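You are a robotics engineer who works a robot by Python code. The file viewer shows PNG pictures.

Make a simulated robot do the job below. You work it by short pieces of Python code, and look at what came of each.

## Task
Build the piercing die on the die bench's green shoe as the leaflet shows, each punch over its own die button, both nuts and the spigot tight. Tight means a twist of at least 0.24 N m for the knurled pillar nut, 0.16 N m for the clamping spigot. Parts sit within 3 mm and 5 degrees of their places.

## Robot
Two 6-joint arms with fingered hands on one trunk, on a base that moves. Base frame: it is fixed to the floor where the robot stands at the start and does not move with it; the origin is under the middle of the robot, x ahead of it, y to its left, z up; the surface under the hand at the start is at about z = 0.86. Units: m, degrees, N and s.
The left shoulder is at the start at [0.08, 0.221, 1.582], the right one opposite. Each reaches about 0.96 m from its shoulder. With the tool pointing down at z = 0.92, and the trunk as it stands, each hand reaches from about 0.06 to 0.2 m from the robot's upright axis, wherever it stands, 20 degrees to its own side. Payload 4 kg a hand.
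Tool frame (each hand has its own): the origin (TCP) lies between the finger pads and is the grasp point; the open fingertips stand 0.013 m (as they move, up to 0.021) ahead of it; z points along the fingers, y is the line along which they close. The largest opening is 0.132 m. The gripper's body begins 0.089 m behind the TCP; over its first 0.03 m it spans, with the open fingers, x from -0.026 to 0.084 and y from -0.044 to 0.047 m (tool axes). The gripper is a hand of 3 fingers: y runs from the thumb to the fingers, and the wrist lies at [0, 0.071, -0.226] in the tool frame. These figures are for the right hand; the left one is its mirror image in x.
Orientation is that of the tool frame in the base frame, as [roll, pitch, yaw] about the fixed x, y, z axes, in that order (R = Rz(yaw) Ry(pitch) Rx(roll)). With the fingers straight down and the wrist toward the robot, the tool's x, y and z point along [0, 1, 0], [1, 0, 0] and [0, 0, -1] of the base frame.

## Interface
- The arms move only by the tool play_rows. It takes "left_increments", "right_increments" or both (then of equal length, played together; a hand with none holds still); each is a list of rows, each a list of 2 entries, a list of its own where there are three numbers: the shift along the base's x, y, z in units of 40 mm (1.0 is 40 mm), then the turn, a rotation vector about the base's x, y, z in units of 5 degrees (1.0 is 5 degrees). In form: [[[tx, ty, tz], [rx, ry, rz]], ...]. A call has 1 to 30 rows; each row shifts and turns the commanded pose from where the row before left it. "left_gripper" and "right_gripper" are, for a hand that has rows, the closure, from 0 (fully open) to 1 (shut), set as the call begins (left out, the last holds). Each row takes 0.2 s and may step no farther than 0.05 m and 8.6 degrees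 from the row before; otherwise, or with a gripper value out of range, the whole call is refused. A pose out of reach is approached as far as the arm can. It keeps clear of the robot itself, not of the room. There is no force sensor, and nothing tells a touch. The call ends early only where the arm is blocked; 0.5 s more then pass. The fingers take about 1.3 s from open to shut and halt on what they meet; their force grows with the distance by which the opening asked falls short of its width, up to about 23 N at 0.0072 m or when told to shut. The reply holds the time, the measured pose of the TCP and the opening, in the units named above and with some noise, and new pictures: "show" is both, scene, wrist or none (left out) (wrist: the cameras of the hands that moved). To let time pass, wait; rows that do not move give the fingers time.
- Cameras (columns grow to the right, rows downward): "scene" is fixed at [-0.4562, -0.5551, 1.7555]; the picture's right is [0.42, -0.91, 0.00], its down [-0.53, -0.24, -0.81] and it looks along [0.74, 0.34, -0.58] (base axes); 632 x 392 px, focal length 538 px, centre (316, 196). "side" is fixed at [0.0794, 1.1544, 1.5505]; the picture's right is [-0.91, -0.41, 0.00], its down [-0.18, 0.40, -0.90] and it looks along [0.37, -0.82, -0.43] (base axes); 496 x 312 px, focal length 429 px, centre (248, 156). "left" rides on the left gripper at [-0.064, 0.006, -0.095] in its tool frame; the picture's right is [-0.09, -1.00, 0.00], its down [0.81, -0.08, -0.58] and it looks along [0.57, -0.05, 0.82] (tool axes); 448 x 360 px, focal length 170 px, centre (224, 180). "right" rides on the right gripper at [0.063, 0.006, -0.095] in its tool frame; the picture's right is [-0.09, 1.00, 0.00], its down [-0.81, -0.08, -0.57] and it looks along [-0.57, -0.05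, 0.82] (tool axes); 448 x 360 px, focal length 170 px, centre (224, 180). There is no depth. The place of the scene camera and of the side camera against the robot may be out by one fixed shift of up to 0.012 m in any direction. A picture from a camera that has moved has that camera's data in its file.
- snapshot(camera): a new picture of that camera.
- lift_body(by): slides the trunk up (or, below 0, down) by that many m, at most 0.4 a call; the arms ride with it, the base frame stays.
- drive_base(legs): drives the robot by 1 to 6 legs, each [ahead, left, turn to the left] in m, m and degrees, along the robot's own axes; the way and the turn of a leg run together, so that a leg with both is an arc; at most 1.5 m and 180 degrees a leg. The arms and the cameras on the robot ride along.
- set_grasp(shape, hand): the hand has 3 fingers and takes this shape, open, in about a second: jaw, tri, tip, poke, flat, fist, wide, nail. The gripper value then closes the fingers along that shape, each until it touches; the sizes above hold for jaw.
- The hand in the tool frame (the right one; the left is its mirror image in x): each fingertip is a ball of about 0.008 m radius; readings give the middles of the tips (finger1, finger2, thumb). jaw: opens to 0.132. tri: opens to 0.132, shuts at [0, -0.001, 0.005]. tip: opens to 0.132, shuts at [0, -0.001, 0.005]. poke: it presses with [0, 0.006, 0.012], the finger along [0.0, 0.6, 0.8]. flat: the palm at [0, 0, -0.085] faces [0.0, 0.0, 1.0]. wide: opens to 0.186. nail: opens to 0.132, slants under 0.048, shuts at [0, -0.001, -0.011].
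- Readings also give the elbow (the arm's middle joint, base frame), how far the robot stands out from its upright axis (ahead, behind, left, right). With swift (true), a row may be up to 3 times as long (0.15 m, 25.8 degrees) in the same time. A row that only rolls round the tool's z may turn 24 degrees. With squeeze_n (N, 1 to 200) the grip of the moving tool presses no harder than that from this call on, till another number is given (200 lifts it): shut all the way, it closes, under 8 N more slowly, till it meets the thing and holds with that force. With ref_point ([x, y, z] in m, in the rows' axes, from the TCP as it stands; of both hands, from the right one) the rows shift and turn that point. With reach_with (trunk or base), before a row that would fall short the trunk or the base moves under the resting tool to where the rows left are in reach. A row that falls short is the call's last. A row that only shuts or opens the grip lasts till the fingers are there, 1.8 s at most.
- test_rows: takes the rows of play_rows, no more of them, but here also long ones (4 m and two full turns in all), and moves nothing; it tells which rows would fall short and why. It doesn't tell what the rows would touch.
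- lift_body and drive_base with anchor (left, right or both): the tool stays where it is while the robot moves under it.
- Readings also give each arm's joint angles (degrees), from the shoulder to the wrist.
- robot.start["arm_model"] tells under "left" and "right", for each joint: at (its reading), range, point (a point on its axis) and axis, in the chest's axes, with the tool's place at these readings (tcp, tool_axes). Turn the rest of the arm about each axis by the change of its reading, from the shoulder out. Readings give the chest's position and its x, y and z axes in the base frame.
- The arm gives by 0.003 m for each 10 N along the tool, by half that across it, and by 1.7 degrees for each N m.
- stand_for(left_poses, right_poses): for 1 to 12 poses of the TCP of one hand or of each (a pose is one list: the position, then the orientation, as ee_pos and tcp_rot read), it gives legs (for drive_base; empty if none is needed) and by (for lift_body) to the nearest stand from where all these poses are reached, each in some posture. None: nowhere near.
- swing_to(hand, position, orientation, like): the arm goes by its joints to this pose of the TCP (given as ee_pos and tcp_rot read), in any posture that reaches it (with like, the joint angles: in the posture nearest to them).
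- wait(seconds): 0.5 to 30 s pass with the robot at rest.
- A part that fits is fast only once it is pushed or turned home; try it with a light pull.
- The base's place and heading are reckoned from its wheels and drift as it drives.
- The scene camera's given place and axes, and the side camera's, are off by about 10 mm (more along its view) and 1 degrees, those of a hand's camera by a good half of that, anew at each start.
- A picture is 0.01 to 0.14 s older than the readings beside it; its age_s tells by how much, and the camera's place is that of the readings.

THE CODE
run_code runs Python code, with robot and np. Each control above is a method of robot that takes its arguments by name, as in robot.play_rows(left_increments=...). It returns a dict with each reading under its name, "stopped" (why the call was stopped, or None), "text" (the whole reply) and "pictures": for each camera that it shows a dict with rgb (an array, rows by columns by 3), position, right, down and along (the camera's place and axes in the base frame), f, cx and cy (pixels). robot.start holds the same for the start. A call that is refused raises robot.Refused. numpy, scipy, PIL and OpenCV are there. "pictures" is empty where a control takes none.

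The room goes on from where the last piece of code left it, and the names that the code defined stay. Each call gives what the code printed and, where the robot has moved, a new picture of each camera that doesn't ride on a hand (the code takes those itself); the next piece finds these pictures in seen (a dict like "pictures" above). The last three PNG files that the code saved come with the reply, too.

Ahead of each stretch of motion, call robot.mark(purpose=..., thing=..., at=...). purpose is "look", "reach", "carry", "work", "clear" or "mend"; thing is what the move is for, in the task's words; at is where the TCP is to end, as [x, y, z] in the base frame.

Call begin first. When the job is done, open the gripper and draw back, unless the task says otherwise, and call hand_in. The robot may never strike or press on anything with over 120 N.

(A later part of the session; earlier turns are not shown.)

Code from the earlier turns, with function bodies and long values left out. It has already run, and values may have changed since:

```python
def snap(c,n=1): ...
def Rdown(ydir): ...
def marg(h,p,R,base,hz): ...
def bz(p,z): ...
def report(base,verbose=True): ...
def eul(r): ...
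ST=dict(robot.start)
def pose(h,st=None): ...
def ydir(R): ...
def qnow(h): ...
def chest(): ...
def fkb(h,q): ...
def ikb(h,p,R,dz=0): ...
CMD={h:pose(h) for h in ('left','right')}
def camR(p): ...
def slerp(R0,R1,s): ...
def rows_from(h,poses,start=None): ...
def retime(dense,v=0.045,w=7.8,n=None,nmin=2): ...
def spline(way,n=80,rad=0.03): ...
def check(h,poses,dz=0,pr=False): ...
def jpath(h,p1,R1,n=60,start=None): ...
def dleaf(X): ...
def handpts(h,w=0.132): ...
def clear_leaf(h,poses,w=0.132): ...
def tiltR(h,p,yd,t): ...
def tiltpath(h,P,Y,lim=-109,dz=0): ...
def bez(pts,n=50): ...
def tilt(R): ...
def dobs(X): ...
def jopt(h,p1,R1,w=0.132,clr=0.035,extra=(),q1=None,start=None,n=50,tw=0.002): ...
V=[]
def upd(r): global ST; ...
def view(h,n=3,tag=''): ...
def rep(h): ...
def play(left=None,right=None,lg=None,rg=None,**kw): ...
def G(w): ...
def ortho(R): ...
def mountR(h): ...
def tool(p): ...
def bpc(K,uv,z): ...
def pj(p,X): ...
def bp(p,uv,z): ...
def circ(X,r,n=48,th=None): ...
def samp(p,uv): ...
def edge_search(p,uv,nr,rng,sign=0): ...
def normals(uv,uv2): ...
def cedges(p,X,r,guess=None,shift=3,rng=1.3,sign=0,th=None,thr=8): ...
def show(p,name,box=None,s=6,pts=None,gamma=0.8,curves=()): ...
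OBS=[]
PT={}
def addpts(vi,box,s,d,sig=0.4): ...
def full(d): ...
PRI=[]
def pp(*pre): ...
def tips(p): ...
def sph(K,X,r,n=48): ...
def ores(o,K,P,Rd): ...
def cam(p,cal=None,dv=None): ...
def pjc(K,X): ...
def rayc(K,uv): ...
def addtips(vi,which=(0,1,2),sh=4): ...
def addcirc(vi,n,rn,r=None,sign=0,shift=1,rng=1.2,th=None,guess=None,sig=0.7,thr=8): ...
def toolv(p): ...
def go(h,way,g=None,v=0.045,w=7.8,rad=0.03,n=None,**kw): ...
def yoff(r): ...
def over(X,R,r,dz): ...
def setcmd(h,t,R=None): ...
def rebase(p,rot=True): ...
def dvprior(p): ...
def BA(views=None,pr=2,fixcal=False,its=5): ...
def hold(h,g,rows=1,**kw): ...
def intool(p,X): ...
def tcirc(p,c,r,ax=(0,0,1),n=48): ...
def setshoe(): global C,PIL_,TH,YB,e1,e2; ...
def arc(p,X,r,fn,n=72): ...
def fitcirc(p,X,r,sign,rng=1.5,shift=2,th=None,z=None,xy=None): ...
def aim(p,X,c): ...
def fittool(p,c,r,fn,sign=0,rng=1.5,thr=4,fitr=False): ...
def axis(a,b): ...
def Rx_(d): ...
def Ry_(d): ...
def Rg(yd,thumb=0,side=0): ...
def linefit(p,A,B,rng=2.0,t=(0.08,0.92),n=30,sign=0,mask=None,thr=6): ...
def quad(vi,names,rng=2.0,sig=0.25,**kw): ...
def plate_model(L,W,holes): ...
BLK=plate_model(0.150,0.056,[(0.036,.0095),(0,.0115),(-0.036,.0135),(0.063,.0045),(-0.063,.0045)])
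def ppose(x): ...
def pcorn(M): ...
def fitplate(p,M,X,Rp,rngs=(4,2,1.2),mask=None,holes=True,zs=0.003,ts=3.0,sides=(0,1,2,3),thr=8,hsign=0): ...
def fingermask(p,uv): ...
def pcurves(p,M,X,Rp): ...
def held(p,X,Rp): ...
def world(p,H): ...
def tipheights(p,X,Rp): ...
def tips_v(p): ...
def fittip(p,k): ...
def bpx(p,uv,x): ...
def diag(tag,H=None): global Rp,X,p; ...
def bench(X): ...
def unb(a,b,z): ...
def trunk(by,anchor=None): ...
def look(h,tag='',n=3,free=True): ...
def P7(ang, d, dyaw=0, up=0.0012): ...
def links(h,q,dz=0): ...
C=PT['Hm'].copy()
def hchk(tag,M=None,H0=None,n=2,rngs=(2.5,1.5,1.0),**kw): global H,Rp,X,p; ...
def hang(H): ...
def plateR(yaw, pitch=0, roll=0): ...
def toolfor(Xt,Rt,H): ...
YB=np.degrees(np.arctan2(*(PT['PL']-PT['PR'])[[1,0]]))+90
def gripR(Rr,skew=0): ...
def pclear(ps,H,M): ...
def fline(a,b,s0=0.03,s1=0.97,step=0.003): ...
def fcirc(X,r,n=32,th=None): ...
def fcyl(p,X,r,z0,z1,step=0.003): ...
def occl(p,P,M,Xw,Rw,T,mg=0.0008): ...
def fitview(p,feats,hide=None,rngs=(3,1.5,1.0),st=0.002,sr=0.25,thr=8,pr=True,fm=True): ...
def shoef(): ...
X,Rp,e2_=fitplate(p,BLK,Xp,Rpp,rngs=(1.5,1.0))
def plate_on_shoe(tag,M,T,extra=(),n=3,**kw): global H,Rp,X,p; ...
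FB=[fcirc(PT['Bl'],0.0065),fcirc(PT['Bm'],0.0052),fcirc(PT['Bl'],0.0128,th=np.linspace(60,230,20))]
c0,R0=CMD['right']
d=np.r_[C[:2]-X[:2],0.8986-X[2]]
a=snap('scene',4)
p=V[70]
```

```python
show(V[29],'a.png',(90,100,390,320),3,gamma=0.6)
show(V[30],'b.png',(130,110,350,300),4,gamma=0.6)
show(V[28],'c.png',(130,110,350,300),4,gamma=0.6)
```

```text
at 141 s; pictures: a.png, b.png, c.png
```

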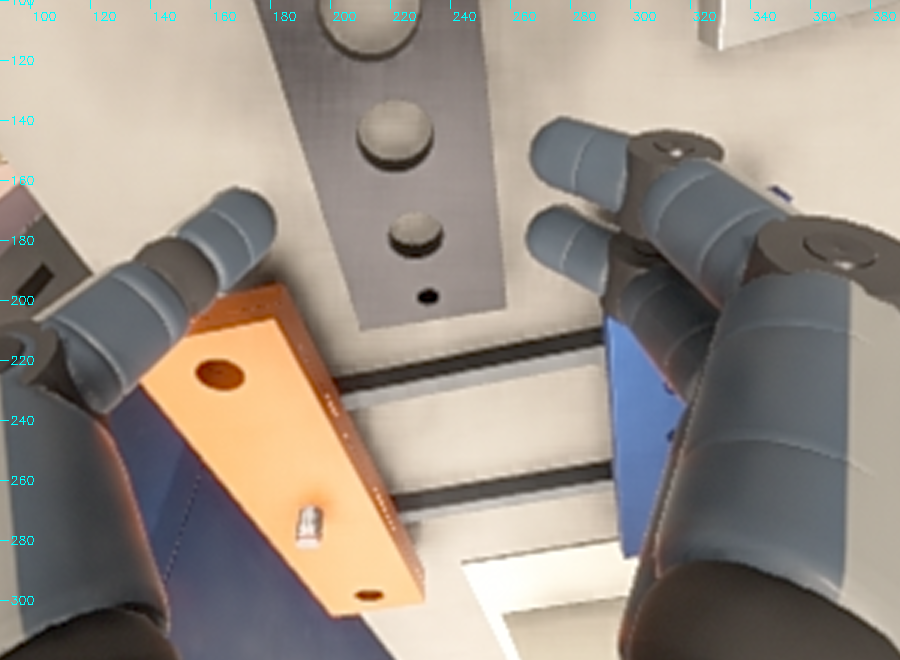

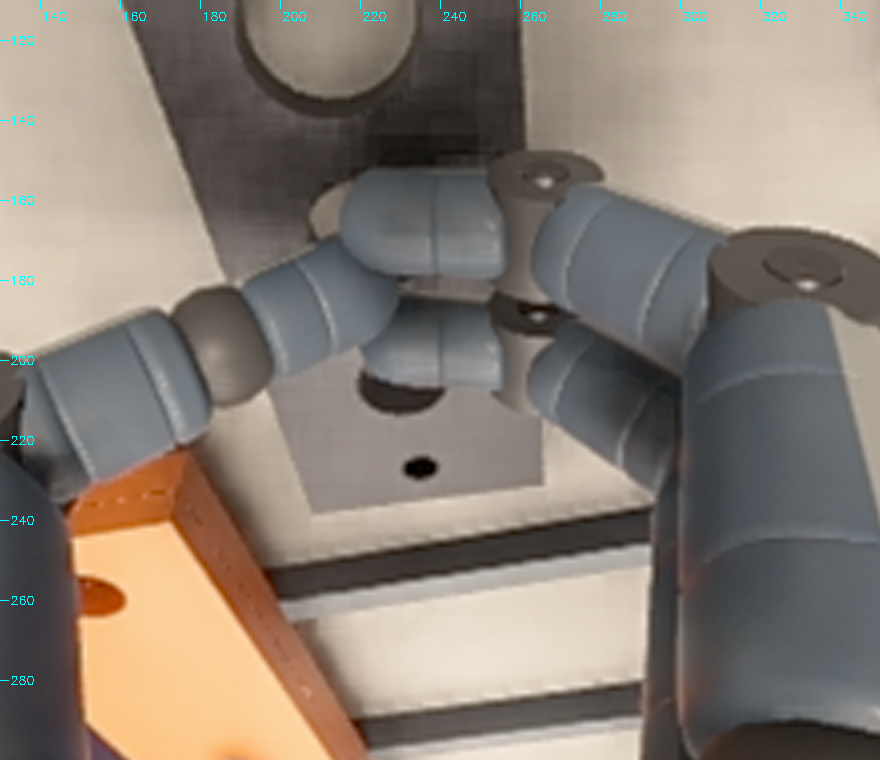

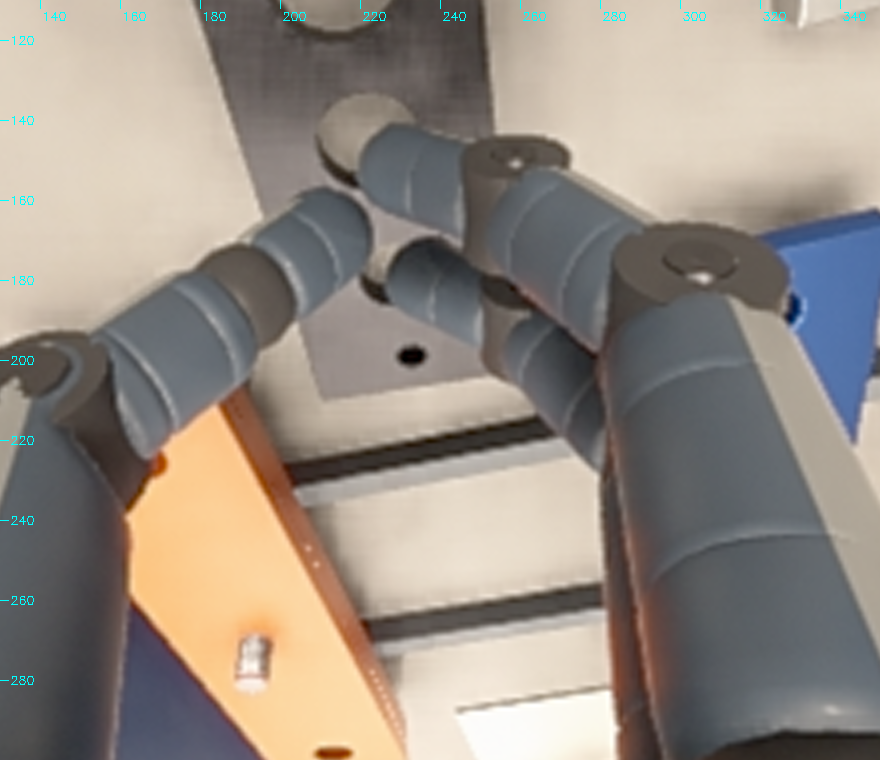

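```python
D1=np.array([0.325,-0.312,0.90]);D2=np.array([0.309,-0.365,0.90])
for dz in(0,0.11):
  for yd in(100,120,140,150):
    for P in(D1,D2):
        for z in(0.905,0.99):
            q=ikb('right',[P[0],P[1],z],Rdown(yd),dz);print(dz,yd,P[:2],z,None if q is None else (np.round(q),np.round(links('right',q,dz)[2],3)))
```

```text
0 100 [ 0.325 -0.312] 0.905 (array([   5.,  -22.,  122.,  -38.,  -88., -108.]), array([-0.029, -0.211,  1.11 ]))
0 100 [ 0.325 -0.312] 0.99 (array([   5.,  -20.,  135.,  -39., -100., -117.]), array([-0.012, -0.212,  1.106]))
0 100 [ 0.309 -0.365] 0.905 (array([  19.,  -23.,  123.,  -35.,  -80., -118.]), array([-0.029, -0.184,  1.112]))
0 100 [ 0.309 -0.365] 0.99 (array([  19.,  -21.,  135.,  -34.,  -92., -127.]), array([-0.012, -0.19 ,  1.107]))
0 120 [ 0.325 -0.312] 0.905 (array([   8.,  -26.,  124.,  -32.,  -74., -126.]), array([-0.051, -0.202,  1.118]))
0 120 [ 0.325 -0.312] 0.99 (array([   8.,  -24.,  137.,  -30.,  -87., -134.]), array([-0.035, -0.204,  1.112]))
0 120 [ 0.309 -0.365] 0.905 (array([  23.,  -26.,  125.,  -25.,  -67., -139.]), array([-0.043, -0.169,  1.118]))
0 120 [ 0.309 -0.365] 0.99 (array([  23.,  -24.,  137.,  -23.,  -81., -146.]), array([-0.029, -0.175,  1.113]))
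0 140 [ 0.325 -0.312] 0.905 (array([  13.,  -29.,  126.,  -19.,  -62., -150.]), array([-0.064, -0.187,  1.124]))
0 140 [ 0.325 -0.312] 0.99 (array([  13.,  -26.,  139.,  -17.,  -76., -155.]), array([-0.05 , -0.19 ,  1.118]))
0 140 [ 0.309 -0.365] 0.905 (array([  29.,  -28.,  126.,   -8.,  -58., -167.]), array([-0.046, -0.152,  1.122]))
0 140 [ 0.309 -0.365] 0.99 (array([  29.,  -26.,  138.,   -7.,  -74., -170.]), array([-0.033, -0.158,  1.117]))
0 150 [ 0.325 -0.312] 0.905 (array([  17.,  -29.,  126.,  -10.,  -58., -164.]), array([-0.066, -0.177,  1.126]))
0 150 [ 0.325 -0.312] 0.99 (array([  17.,  -27.,  139.,   -9.,  -73., -167.]), array([-0.053, -0.181,  1.12 ]))
0 150 [ 0.309 -0.365] 0.905 (array([ 33., -28., 126.,   2., -58., 177.]), array([-0.042, -0.144,  1.123]))
0 150 [ 0.309 -0.365] 0.99 (array([ 33., -26., 139.,   2., -73., 178.]), array([-0.03 , -0.151,  1.117]))
0.11 100 [ 0.325 -0.312] 0.905 (array([  5., -21., 102., -40., -74., -96.]), array([-0.019, -0.212,  1.217]))
0.11 100 [ 0.325 -0.312] 0.99 (array([   5.,  -23.,  118.,  -39.,  -85., -105.]), array([-0.03 , -0.211,  1.221]))
0.11 100 [ 0.309 -0.365] 0.905 (array([  19.,  -22.,  103.,  -38.,  -65., -107.]), array([-0.018, -0.188,  1.219]))
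0.11 100 [ 0.309 -0.365] 0.99 (array([  19.,  -23.,  118.,  -35.,  -76., -116.]), array([-0.029, -0.184,  1.222]))
0.11 120 [ 0.325 -0.312] 0.905 (array([   8.,  -24.,  105.,  -36.,  -59., -115.]), array([-0.038, -0.204,  1.223]))
0.11 120 [ 0.325 -0.312] 0.99 (array([   8.,  -26.,  120.,  -33.,  -70., -123.]), array([-0.051, -0.202,  1.228]))
0.11 120 [ 0.309 -0.365] 0.905 (array([  23.,  -24.,  105.,  -30.,  -51., -130.]), array([-0.031, -0.174,  1.224]))
0.11 120 [ 0.309 -0.365] 0.99 (array([  23.,  -26.,  120.,  -26.,  -63., -137.]), array([-0.043, -0.169,  1.228]))
0.11 140 [ 0.325 -0.312] 0.905 (array([  13.,  -26.,  106.,  -24.,  -46., -142.]), array([-0.05 , -0.19 ,  1.228]))
0.11 140 [ 0.325 -0.312] 0.99 (array([  13.,  -29.,  122.,  -20.,  -58., -148.]), array([-0.064, -0.187,  1.234]))
0.11 140 [ 0.309 -0.365] 0.905 (array([  29.,  -26.,  106.,  -11.,  -41., -163.]), array([-0.034, -0.158,  1.227]))
0.11 140 [ 0.309 -0.365] 0.99 (array([  29.,  -28.,  121.,   -9.,  -54., -166.]), array([-0.045, -0.152,  1.232]))
0.11 150 [ 0.325 -0.312] 0.905 (array([  17.,  -27.,  106.,  -13.,  -41., -160.]), array([-0.052, -0.182,  1.23 ]))
0.11 150 [ 0.325 -0.312] 0.99 (array([  17.,  -29.,  122.,  -11.,  -54., -163.]), array([-0.065, -0.178,  1.236]))
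0.11 150 [ 0.309 -0.365] 0.905 (array([ 32., -26., 106.,   2., -40., 176.]), array([-0.031, -0.151,  1.227]))
0.11 150 [ 0.309 -0.365] 0.99 (array([ 32., -28., 121.,   2., -54., 177.]), array([-0.042, -0.144,  1.233]))
at 141 s; pictures: none, as the robot has not moved
```

```python
RET=(X.copy(),Rp.copy())
c0,R0=CMD['right'];Rd=Rdown(138)
way=[(c0+[0,0,0.07],R0),(unb(0.44,0.14,1.03),slerp(R0,Rd,0.15)),(unb(0.41,0.0,1.02),slerp(R0,Rd,0.6)),(np.r_[D1[:2],0.985],Rd),(np.r_[D1[:2],0.96],Rd)]
dense=spline([CMD['right']]+way,rad=0.035);ps=retime(dense)
def pilclear(h,dense,w):
    m=9
    for t,R in dense:
        for a,r in handpts(h,w)[:6]:
            Xa=t+R@a
            for n in('PL','PR'):m=min(m,np.linalg.norm([Xa[0]-PT[n][0],Xa[1]-PT[n][1],max(0,Xa[2]-1.0035)])-0.008-r)
    return m
print(len(ps),check('right',ps),pilclear('right',dense,0.066))
r=robot.test_rows(right_increments=rows_from('right',ps+[(np.r_[D1[:2],0.93],Rd),(np.r_[D1[:2],0.905],Rd)]));print(r['text'][:600])
```

```text
14 8.651489108822261 0.0016752289768051636
every row is in reach
right fingertips at the last pose, as now bent (base frame): [[0.284, -0.292, 0.9], [0.3, -0.274, 0.9], [0.356, -0.34, 0.902]]
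at 141 s; pictures: scene, side
```

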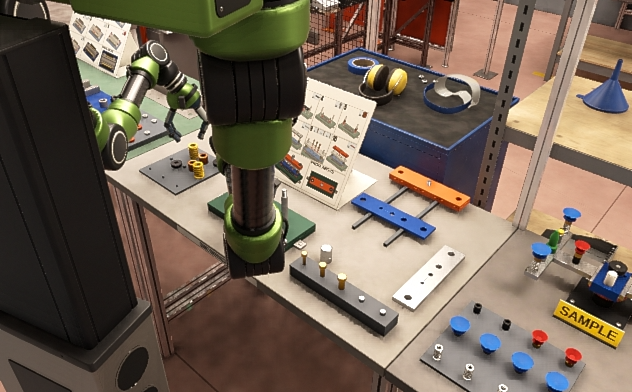

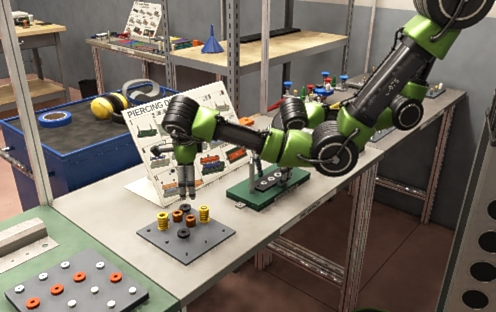

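```python
way=[(c0+[0,0,0.09],R0),(unb(0.45,0.155,1.04),slerp(R0,Rd,0.1)),(unb(0.415,-0.03,1.035),slerp(R0,Rd,0.7))]
dense=spline([CMD['right']]+way,rad=0.035);ps=retime(dense)
print(len(ps),check('right',ps),pilclear('right',dense,0.066))
robot.mark(purpose='reach',thing='first dowel',at=[0.325,-0.312,0.905])
play(right=ps)
pa=look('right','block a')
go('right',[(np.r_[D1[:2]+[0.004,0.012],0.99],Rd),(np.r_[D1[:2],0.955],Rd)],g=G(0.03))
pb=look('right','over dowel1')
show(pa,'a.png',(0,0,448,360),3);show(pb,'b.png',(0,0,448,360),3)
```

```text
10 12.274228731851139 0.016064429814366933
right t=143.2 pos [ 0.3891 -0.1484  1.0363] err mm [0.4 0.2 1.3] deg [-0.03 -0.47  0.09] w 0.0656 q [ -24.4  -10.6  135.8  -33.9  -99.2 -134.6] chest z 1.4722
view 71 right tool [ 0.3884 -0.1479  1.0367] ydir 145.63 tilt 0.45 off cmd mm [-0.23  0.61  1.68] deg [-0.   -0.48  0.02]
right t=145.1 pos [ 0.3238 -0.3122  0.9562] err mm [-1.2 -0.2  1.2] deg [-0.27 -0.3   0.1 ] w 0.0297 q [  13.2  -28.6  134.4  -19.3  -70.1 -150.6] chest z 1.4722
view 72 right tool [ 0.3244 -0.3118  0.9566] ydir 138.04 tilt 0.36 off cmd mm [-0.64  0.17  1.57] deg [-0.27 -0.24  0.04]
at 145 s; pictures: scene, side, a.png, b.png
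```

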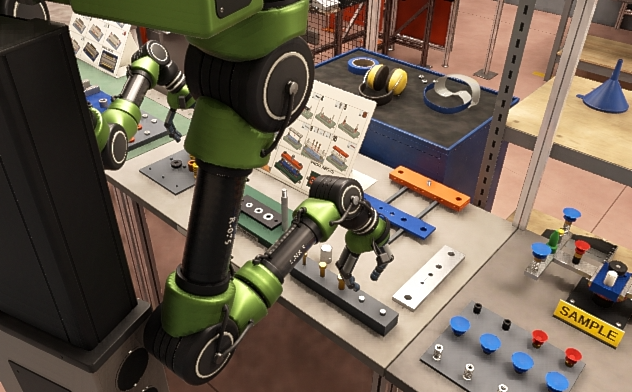

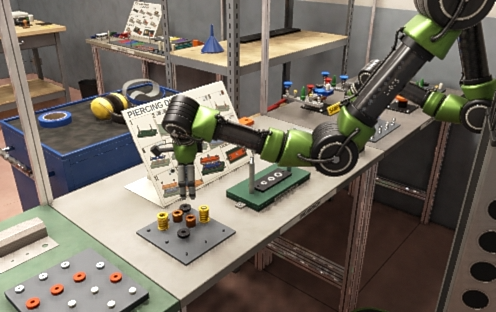

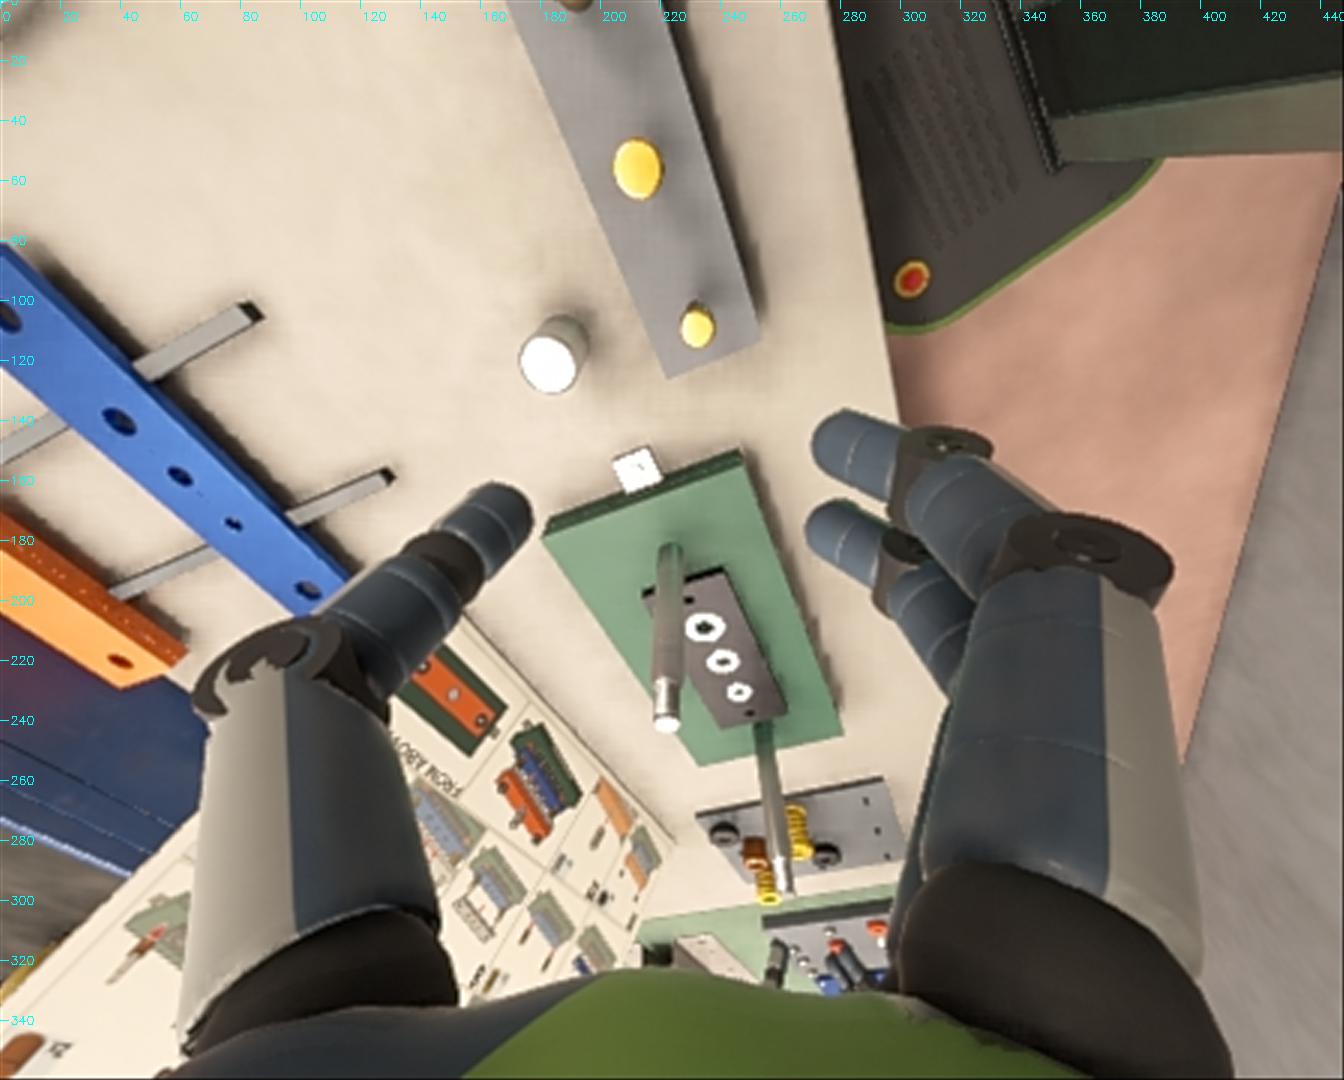

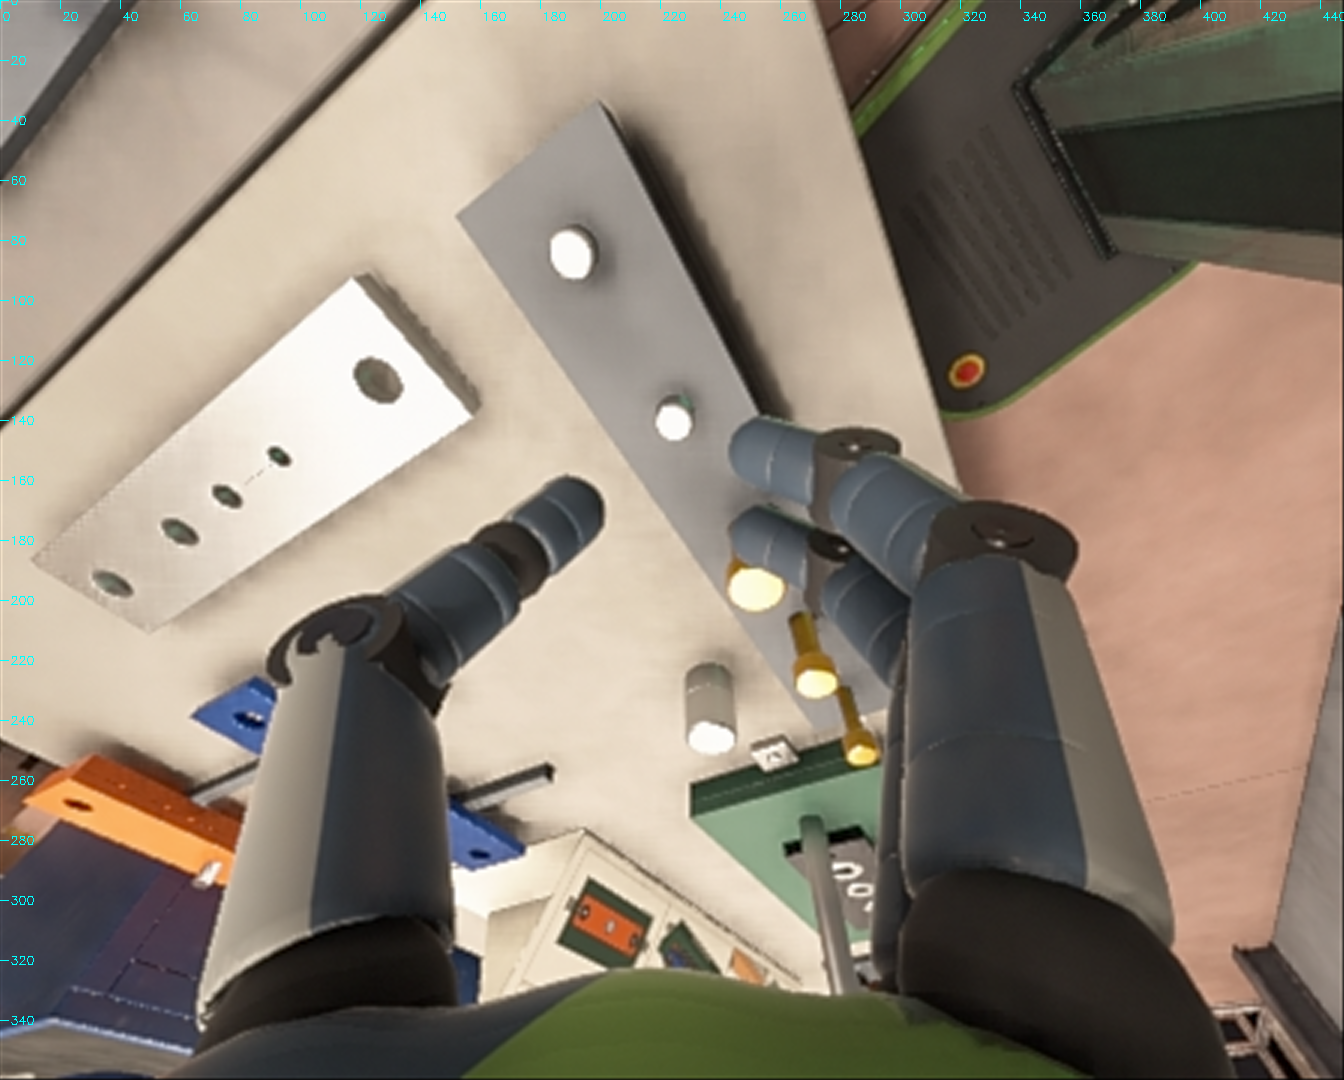

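```python
show(pa,'a.png',(160,35,280,195),7,gamma=1.3)
show(pb,'b.png',(145,25,265,165),8,gamma=1.0)
show(pb,'c.png',(220,175,310,285),10,gamma=1.3)
```

```text
at 145 s; pictures: a.png, b.png, c.png
```

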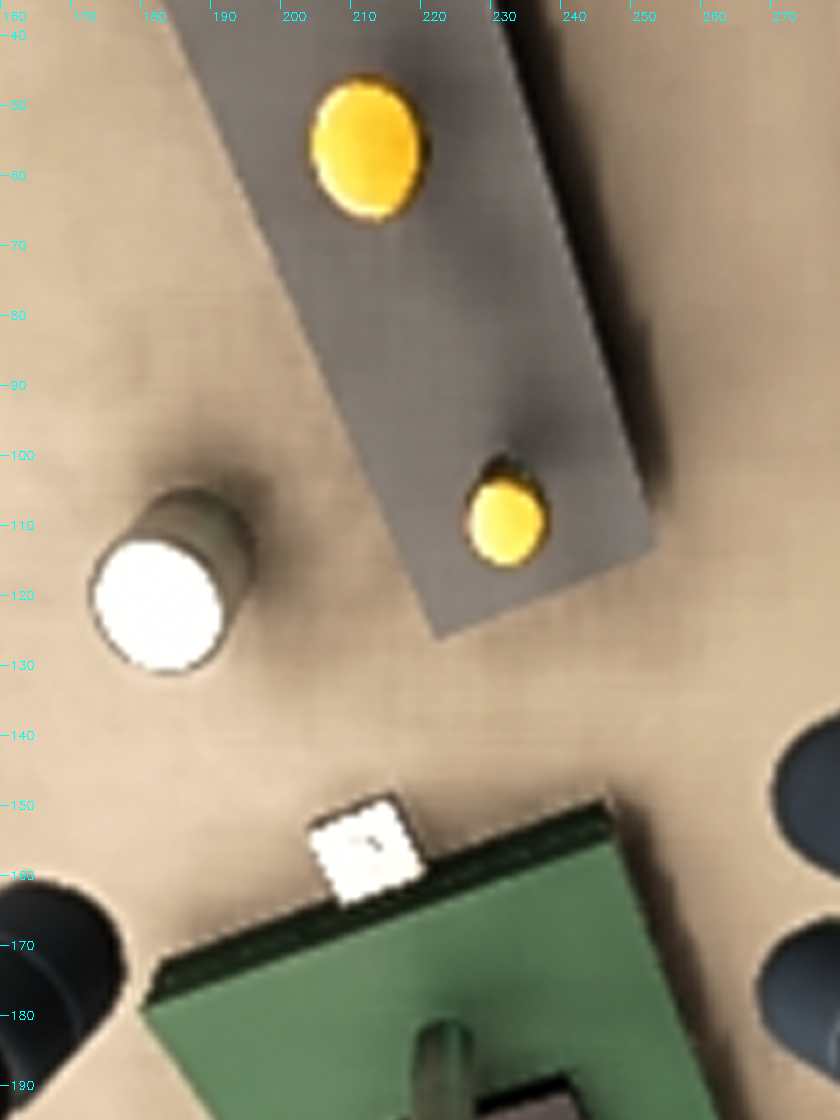

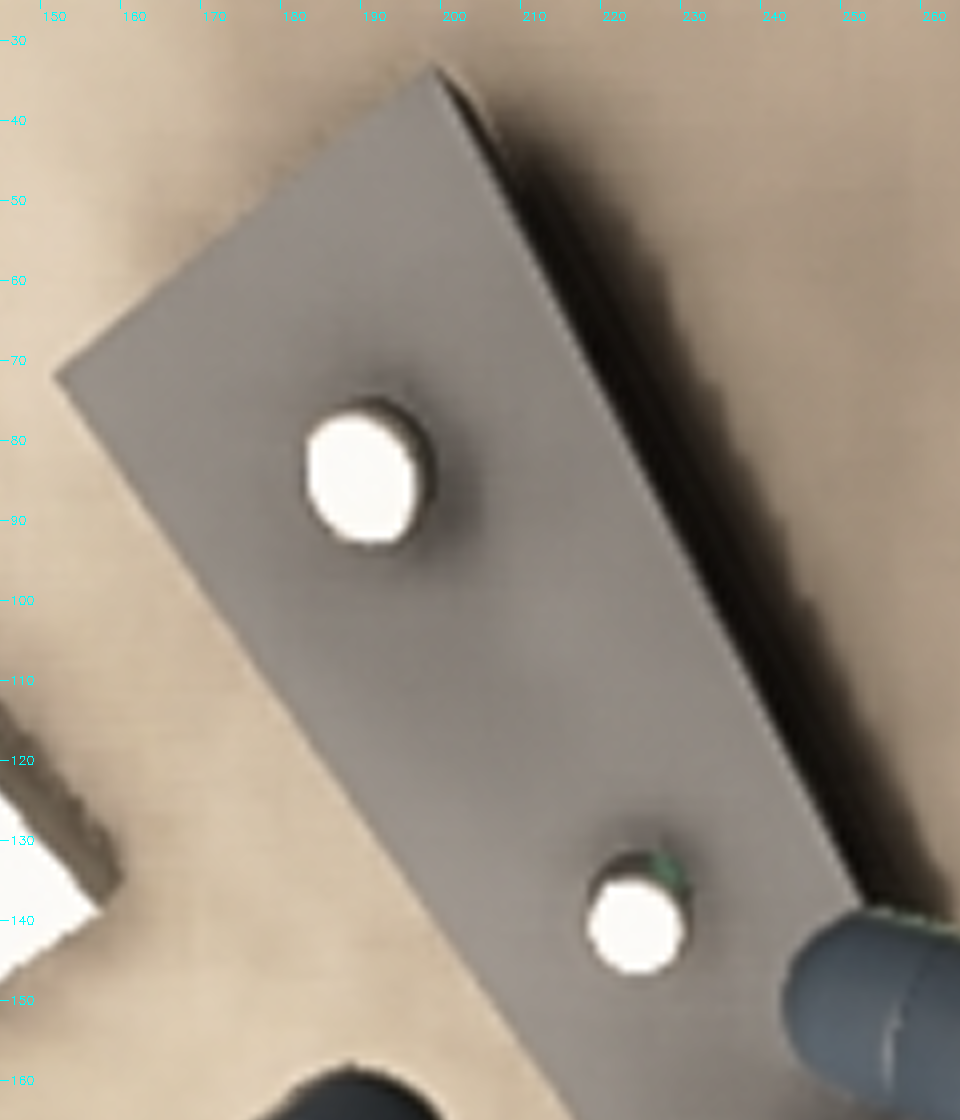

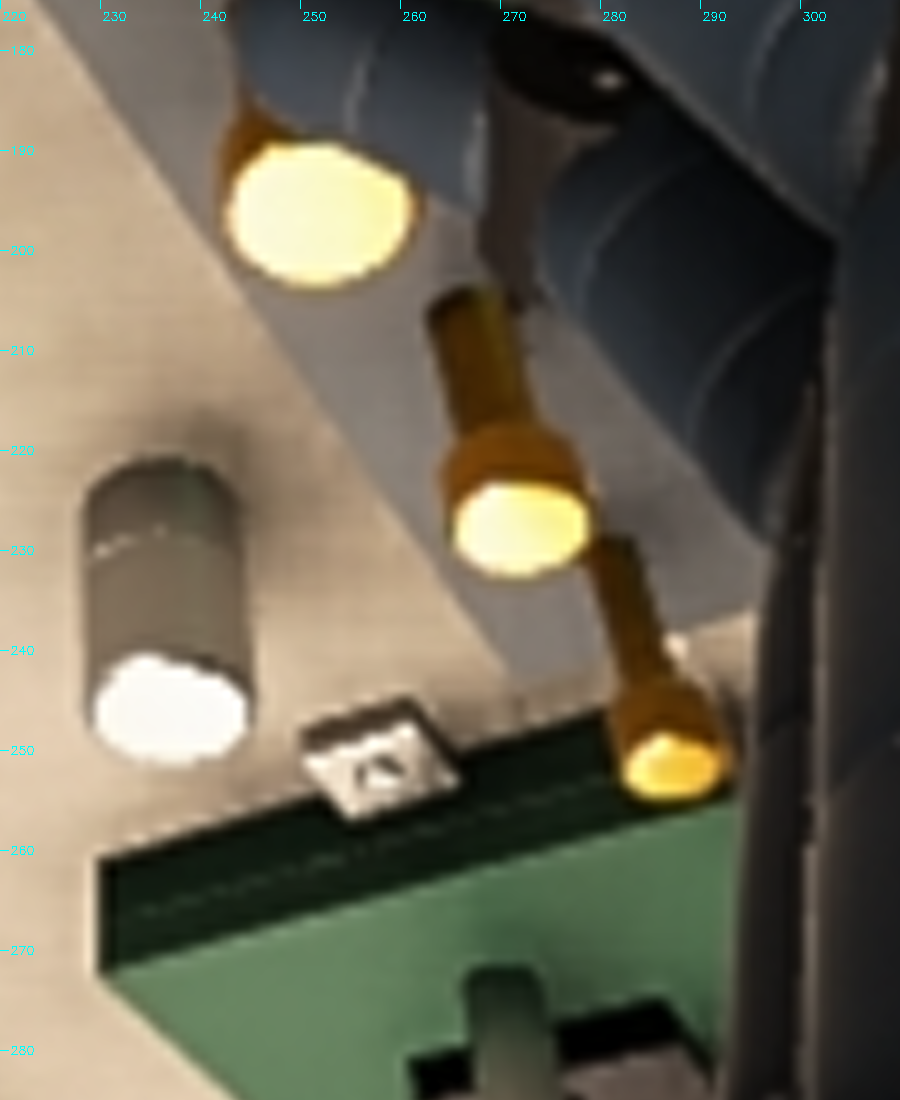

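```python
A=(160,35);B=(145,25);Cc=(220,175)
addpts(71,A,7,dict(Pm=(368,147),Ps=(507,521),SG=(157,606),bkFL=(440,640),bkNL=(658,546),shFR=(141,1012),shNR=(620,838)))
addpts(71,(0,0),3,dict(shFL=(700,767),shNL=(845,734),PR=(667,723)),sig=0.6)
addpts(72,Cc,10,dict(Pl=(320,213),Pm=(521,528),Ps=(672,767),SG=(171,712),bkFL=(511,678),shFR=(99,973)))
addpts(72,B,8,dict(bkFR=(52,376),bkNR=(436,66),D2=(362,478),D1=(635,924)))
addpts(72,(0,0),3,dict(wFN=(473,418),wNN=(354,277),wNF=(31,560),wFF=(151,632)),sig=0.5)
PRI.append((('bkFL','bkNL','bkFR','bkNR'),lambda a,b,c,d:np.r_[a[2]-b[2],a[2]-c[2],a[2]-d[2],(a-b-c+d)[:2],(a-b)@(a-c)/0.27]/0.0002))
PRI.append((('Ps','Pm','Pl','D1','D2'),lambda a,b,c,d,e:np.r_[(a-2*b+c)[:2],(b-2*c+d)[:2],(c-2*d+e)[:2],a[2]-b[2],a[2]-c[2],d[2]-e[2]]/0.0005))
PRI.append((('wFN','wNN','wNF','wFF'),lambda a,b,c,d:np.r_[(a[2]-0.871)/3,a[2]-b[2],a[2]-c[2],a[2]-d[2]]/0.0003))
for n,z in(('D1',0.895),('D2',0.895),('Pl',0.925)):PT[n]=bp(V[72],[o for o in OBS if o['n']==n][-1]['uv'],z)
BA(pr=2,fixcal=True)
pp('P','D1','D2','SG','bk','w')
```

```text
v 71 right rms 0.30 dv [ 0.77 -0.4  -0.98] [-0.02 -0.01  0.05] true-raw [-4.08 -1.38  3.19]
 v 72 right rms 0.09 dv [-0.3  -0.06 -0.7 ] [-0.   -0.05  0.07] true-raw [-4.56 -1.63  3.2 ]
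D1       [ 0.3238 -0.3119  0.9007] +- [0.6 0.6 1.7] bench [ 0.4001 -0.2051] {}
D2       [ 0.308  -0.3643  0.9007] +- [0.6 0.6 1.7] bench [ 0.4001 -0.2599] {}
PL       [0.524  0.1287 1.0042] +- [0.2 0.4 0.7] bench [0.4646 0.2745] {}
PR       [ 0.4694 -0.0525  1.0042] +- [0.3 0.4 0.7] bench [0.4646 0.0852] {}
Pl       [ 0.3396 -0.2594  0.9277] +- [0.5 0.5 0.8] bench [ 0.4001 -0.1503] {}
Pm       [ 0.3555 -0.2071  0.9277] +- [0.5 0.5 0.8] bench [ 0.4001 -0.0956] {}
Ps       [ 0.3714 -0.1548  0.9277] +- [0.5 0.6 0.8] bench [ 0.4002 -0.0409] {}
SG       [ 0.437  -0.1803  0.9004] +- [0.8 0.7 1.2] bench [ 0.4705 -0.0464] {}
bkFL     [ 0.4011 -0.1385  0.892 ] +- [0.6 0.7 1.2] bench [ 0.424  -0.0168] {}
bkFR     [ 0.324  -0.3938  0.892 ] +- [0.6 0.7 1.2] bench [ 0.4239 -0.2835] {}
bkNL     [ 0.3553 -0.1246  0.892 ] +- [0.6 0.8 1.2] bench [ 0.3761 -0.0167] {}
bkNR     [ 0.2781 -0.3799  0.892 ] +- [0.5 0.7 1.2] bench [ 0.3759 -0.2834] {}
wFF      [ 0.6034 -0.4239  0.8711] +- [2.4 1.  0.9] bench [ 0.7001 -0.2316] {}
wFN      [ 0.3844 -0.361   0.8711] +- [1.  0.8 0.9] bench [ 0.4722 -0.2346] {}
wNF      [ 0.5887 -0.4771  0.8711] +- [2.3 1.1 0.9] bench [ 0.7014 -0.2868] {}
wNN      [ 0.3681 -0.4149  0.8711] +- [0.9 0.8 0.9] bench [ 0.4722 -0.2909] {}
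whFL     [ 0.6041 -0.4247  0.8721] +- [0.4 0.5 0.5] bench [ 0.701  -0.2321] {}
whFLb    [ 0.6041 -0.4247  0.8621] +- [0.4 0.5 1.3] bench [ 0.701  -0.2321] {}
whFR     [ 0.5892 -0.478   0.8722] +- [0.4 0.4 0.5] bench [ 0.7021 -0.2876] {}
wh_L     [ 0.3952 -0.3939  0.8722] +- [0.7 0.7 0.6] bench [ 0.4921 -0.263 ] {}
wh_R     [ 0.5774 -0.4462  0.8721] +- [0.5 0.5 0.6] bench [ 0.6816 -0.2605] {}
wh_l     [ 0.5207 -0.4298  0.8721] +- [0.5 0.5 0.6] bench [ 0.6227 -0.2611] {}
wh_m     [ 0.4863 -0.4201  0.8722] +- [0.4 0.4 0.5] bench [ 0.5869 -0.2618] {}
wh_s     [ 0.4518 -0.4104  0.8722] +- [0.6 0.6 0.6] bench [ 0.551  -0.2625] {}
at 145 s; pictures: none, as the robot has not moved
```

```python
p=V[72]
for n in('D1','D2'):
    Xc,rr,rms,e=fitcirc(p,PT[n],0.006,-1,rng=1.5,shift=1);print(n,Xc,rr,rms)
    o=cam(p)[0];az=np.arctan2(*(o-Xc)[[1,0]])
    for h in(0.005,0.007,0.009):
        try:
            Xb,rb,rms,e=fitcirc(p,Xc-[0,0,h],rr,1,rng=1.2,shift=0,th=az+np.linspace(-1.3,1.3,24),xy=Xc[:2]);print('   bottom',h,Xb[2],rb,rms,len(e))
        except Exception as ex:print(ex)
cv=[pj(p,circ(PT['D1']-[0,0,h],0.0062)) for h in(0,0.008)]
show(p,'a.png',(212,126,238,152),30,curves=cv,gamma=0.8)
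cv=[pj(p,circ(PT['Pm']-[0,0,h],0.0085)) for h in(0,0.008)]+[pj(p,circ(PT['Ps']-[0,0,h],0.007)) for h in(0,0.008)]+[pj(p,circ(np.r_[PT['Pm'][:2],0.892],0.005)),pj(p,circ(np.r_[PT['Ps'][:2],0.892],0.0035))]
show(p,'b.png',(255,198,300,260),16,curves=cv,gamma=1)
```

```text
D1 [ 0.3242 -0.3116  0.9007] 0.005700867957390455 0.2369891427883769
   bottom 0.005 0.8980612908321945 0.006867035372227087 0.22164284690819752 6
   bottom 0.007 0.8931020539006376 0.006380741476115537 0.040886577331040744 8
   bottom 0.009 0.8914046121134618 0.006107699881659231 0.12282736221542664 16
D2 [ 0.3083 -0.3643  0.9007] 0.005576032120285618 0.26999790563857534
numpy/_core/fromnumeric.py:3860: RuntimeWarning: Mean of empty slice.
  return _methods._mean(a, axis=axis, dtype=dtype,
numpy/_core/_methods.py:144: RuntimeWarning: invalid value encountered in scalar divide
  ret = ret.dtype.type(ret / rcount)
   bottom 0.005 0.8956958100417084 0.005576032120285618 nan 0
   bottom 0.007 0.8936958100417084 0.005576032120285618 nan 0
   bottom 0.009 0.8916958100417084 0.005576032120285618 nan 0
at 145 s; pictures: a.png, b.png
```

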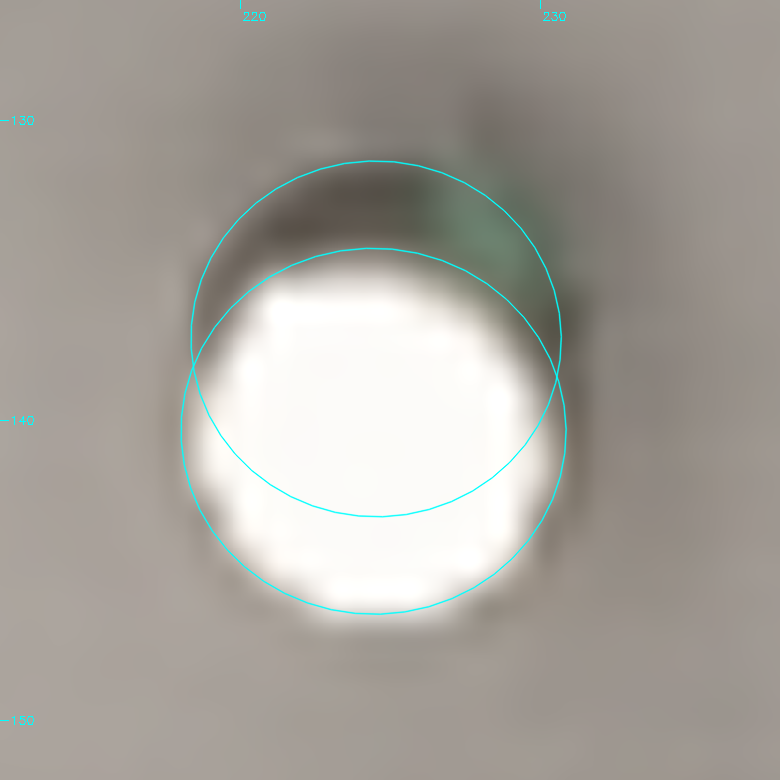

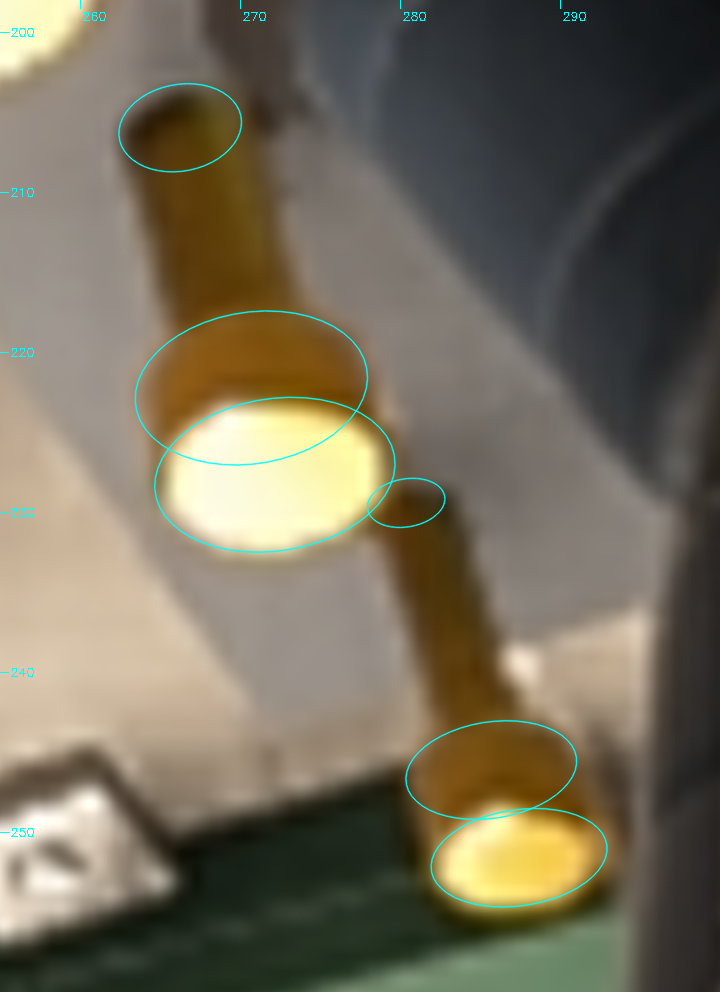

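```python
PT['D1']=np.array([0.3241,-0.3117,0.9002]);PT['D2']=np.array([0.3083,-0.3643,0.9002])
p=V[72]
Rt=Rg(138,thumb=1.5)
def aimR(p,X,c,Rt):
    """CMD pose that brings tool point c onto X with true orientation Rt"""
    h=p['h'];t,R=toolv(p);c0,R0=CMD[h]
    return c0+(np.asarray(X)-Rt@np.asarray(c,float)-t),Rt@R.T@R0
tp,tR=aimR(p,PT['D1'],[0,0.0031,0.0085],Rt)
go('right',[(tp+[0,0,0.015],tR),(tp,tR)],g=G(0.018),v=0.025)
p=look('right','at dowel1')
def blockf(): return [fline(PT[a],PT[b]) for a,b in(('bkFL','bkFR'),('bkNL','bkNR'),('bkFR','bkNR'))]
e=fitview(p,blockf()+[fcirc(PT['D2'],0.0056),fcirc(PT['D1'],0.0057)])
print(intool(p,PT['D1'])*1e3,toolv(p)[0],ST['right_fingertips'])
show(p,'a.png',(150,20,330,220),5,curves=[pj(p,circ(PT[n]-[0,0,h],0.0062)) for h in(0,0.008) for n in('D1','D2')])
```

```text
right t=146.1 pos [ 0.3261 -0.3139  0.9236] err mm [-0.9  0.4 16.2] deg [-0.43 -0.09  0.25] w 0.0188 q [  14.2  -27.8  128.9  -18.3  -67.  -150.4] chest z 1.4722
view 73 right tool [ 0.3259 -0.3141  0.9234] ydir 138.15 tilt 1.50 off cmd mm [-1.1   0.29 15.99] deg [-0.39 -0.13  0.2 ]
fitview d mm [ 0.53  1.51 -0.85] +- [0.48 0.48 0.28] deg [ 0.08 -0.08 -0.07] | per feat (n,mean,med): [(72, 0.03, 0.06), (23, 0.0, 0.02), (14, -0.12, 0.19), (30, -0.24, 0.25), (32, -0.06, 0.19)]
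[ 1.1141  1.827  22.5515] [ 0.3266 -0.3125  0.9227] [[0.0124, 0.0176, 0.0053], [-0.0122, 0.0165, 0.0056], [-0.001, -0.0183, 0.0035]]
at 146 s; pictures: scene, side, a.png
```

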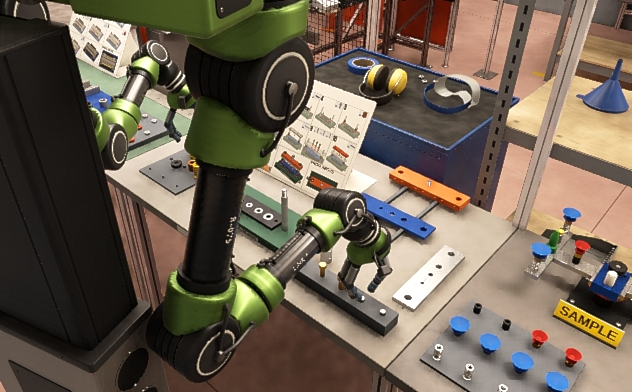

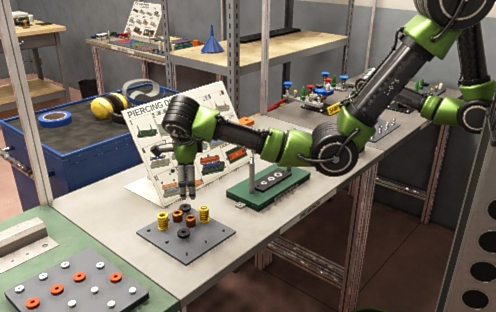

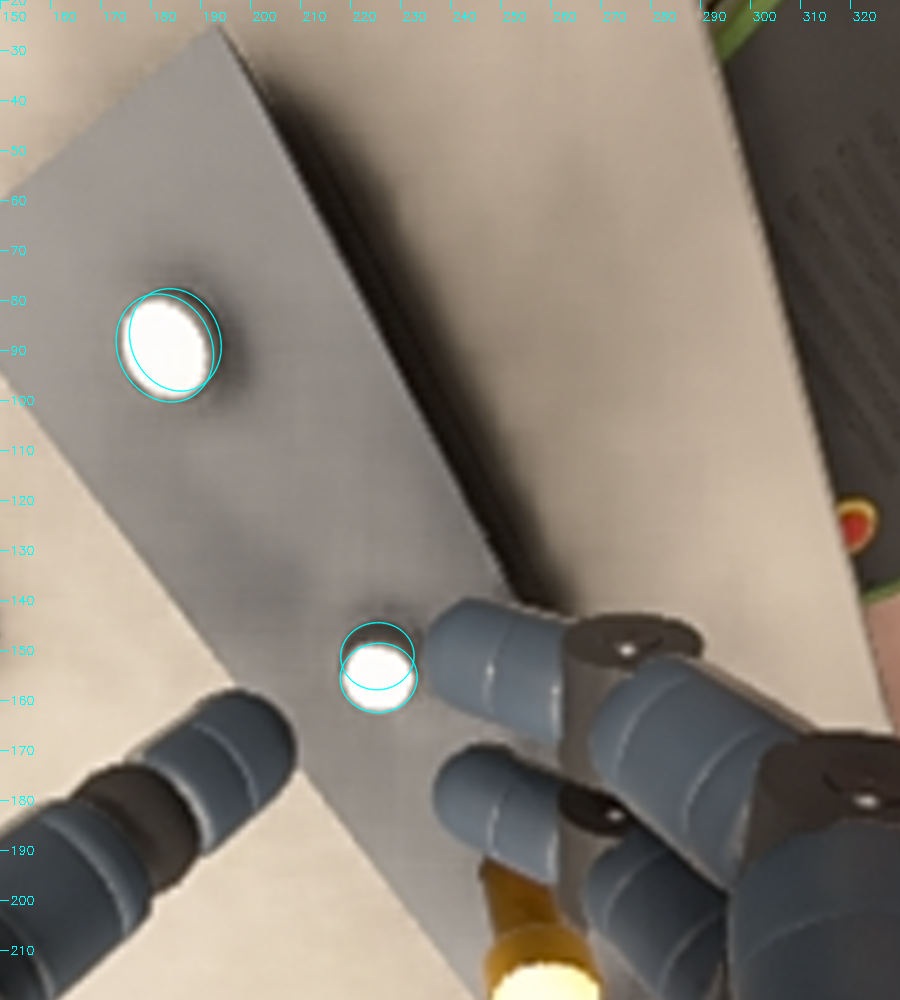

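```python
r=robot.test_rows(right_increments=[[[0,0,0],[0,0,0]]]);print(r['text'][:600])
t,R=toolv(p);print(t+np.array(ST['right_fingertips'])@R.T)
m,Rm=pose('right');start=(m,Rm)
for yd,th in((138,0),(132,1.5),(128,1.5),(124,1.5),(120,1.5)):
    Rt=Rg(yd,thumb=th);tp=PT['D1']-Rt@np.array([0,0.0031,0.0])
    ps=[((m+tp)/2,slerp(Rm,Rt,0.7)),(tp+[0,0,0.003],Rt),(tp-[0,0,0.003],Rt)]
    r=robot.test_rows(right_increments=rows_from('right',ps,start));print(yd,th,r['text'][:330])
    print('   punch in tool',(PT['Pl']-tp-[0,0,0.004])@Rt*1e3)
```

```text
every row is in reach
right fingertips at the last pose, as now bent (base frame): [[0.305, -0.311, 0.918], [0.321, -0.293, 0.918], [0.339, -0.326, 0.918]]
[[ 0.3052 -0.3099  0.9179]
 [ 0.3224 -0.2923  0.9175]
 [ 0.3409 -0.3239  0.9187]]
138 0 every row is in reach
right fingertips at the last pose, as now bent (base frame): [[0.306, -0.311, 0.891], [0.322, -0.293, 0.891], [0.34, -0.326, 0.892]]
   punch in tool [-49.2439  26.5179 -23.4686]
132 1.5 every row is in reach
right fingertips at the last pose, as now bent (base frame): [[0.306, -0.309, 0.892], [0.323, -0.293, 0.892], [0.338, -0.327, 0.892]]
   punch in tool [-46.5263  32.1416 -22.7162]
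128 1.5 every row is in reach
right fingertips at the last pose, as now bent (base frame): [[0.306, -0.308, 0.892], [0.325, -0.293, 0.892], [0.337, -0.328, 0.892]]
   punch in tool [-44.4293  35.3168 -22.633 ]
124 1.5 every row is in reach
right fingertips at the last pose, as now bent (base frame): [[0.306, -0.307, 0.892], [0.326, -0.293, 0.892], [0.336, -0.329, 0.892]]
   punch in tool [-42.1159  38.338  -22.5539]
120 1.5 every row is in reach
right fingertips at the last pose, as now bent (base frame): [[0.307, -0.305, 0.892], [0.327, -0.293, 0.892], [0.334, -0.33, 0.892]]
   punch in tool [-39.5972  41.1905 -22.4792]
at 146 s; pictures: scene, side
```

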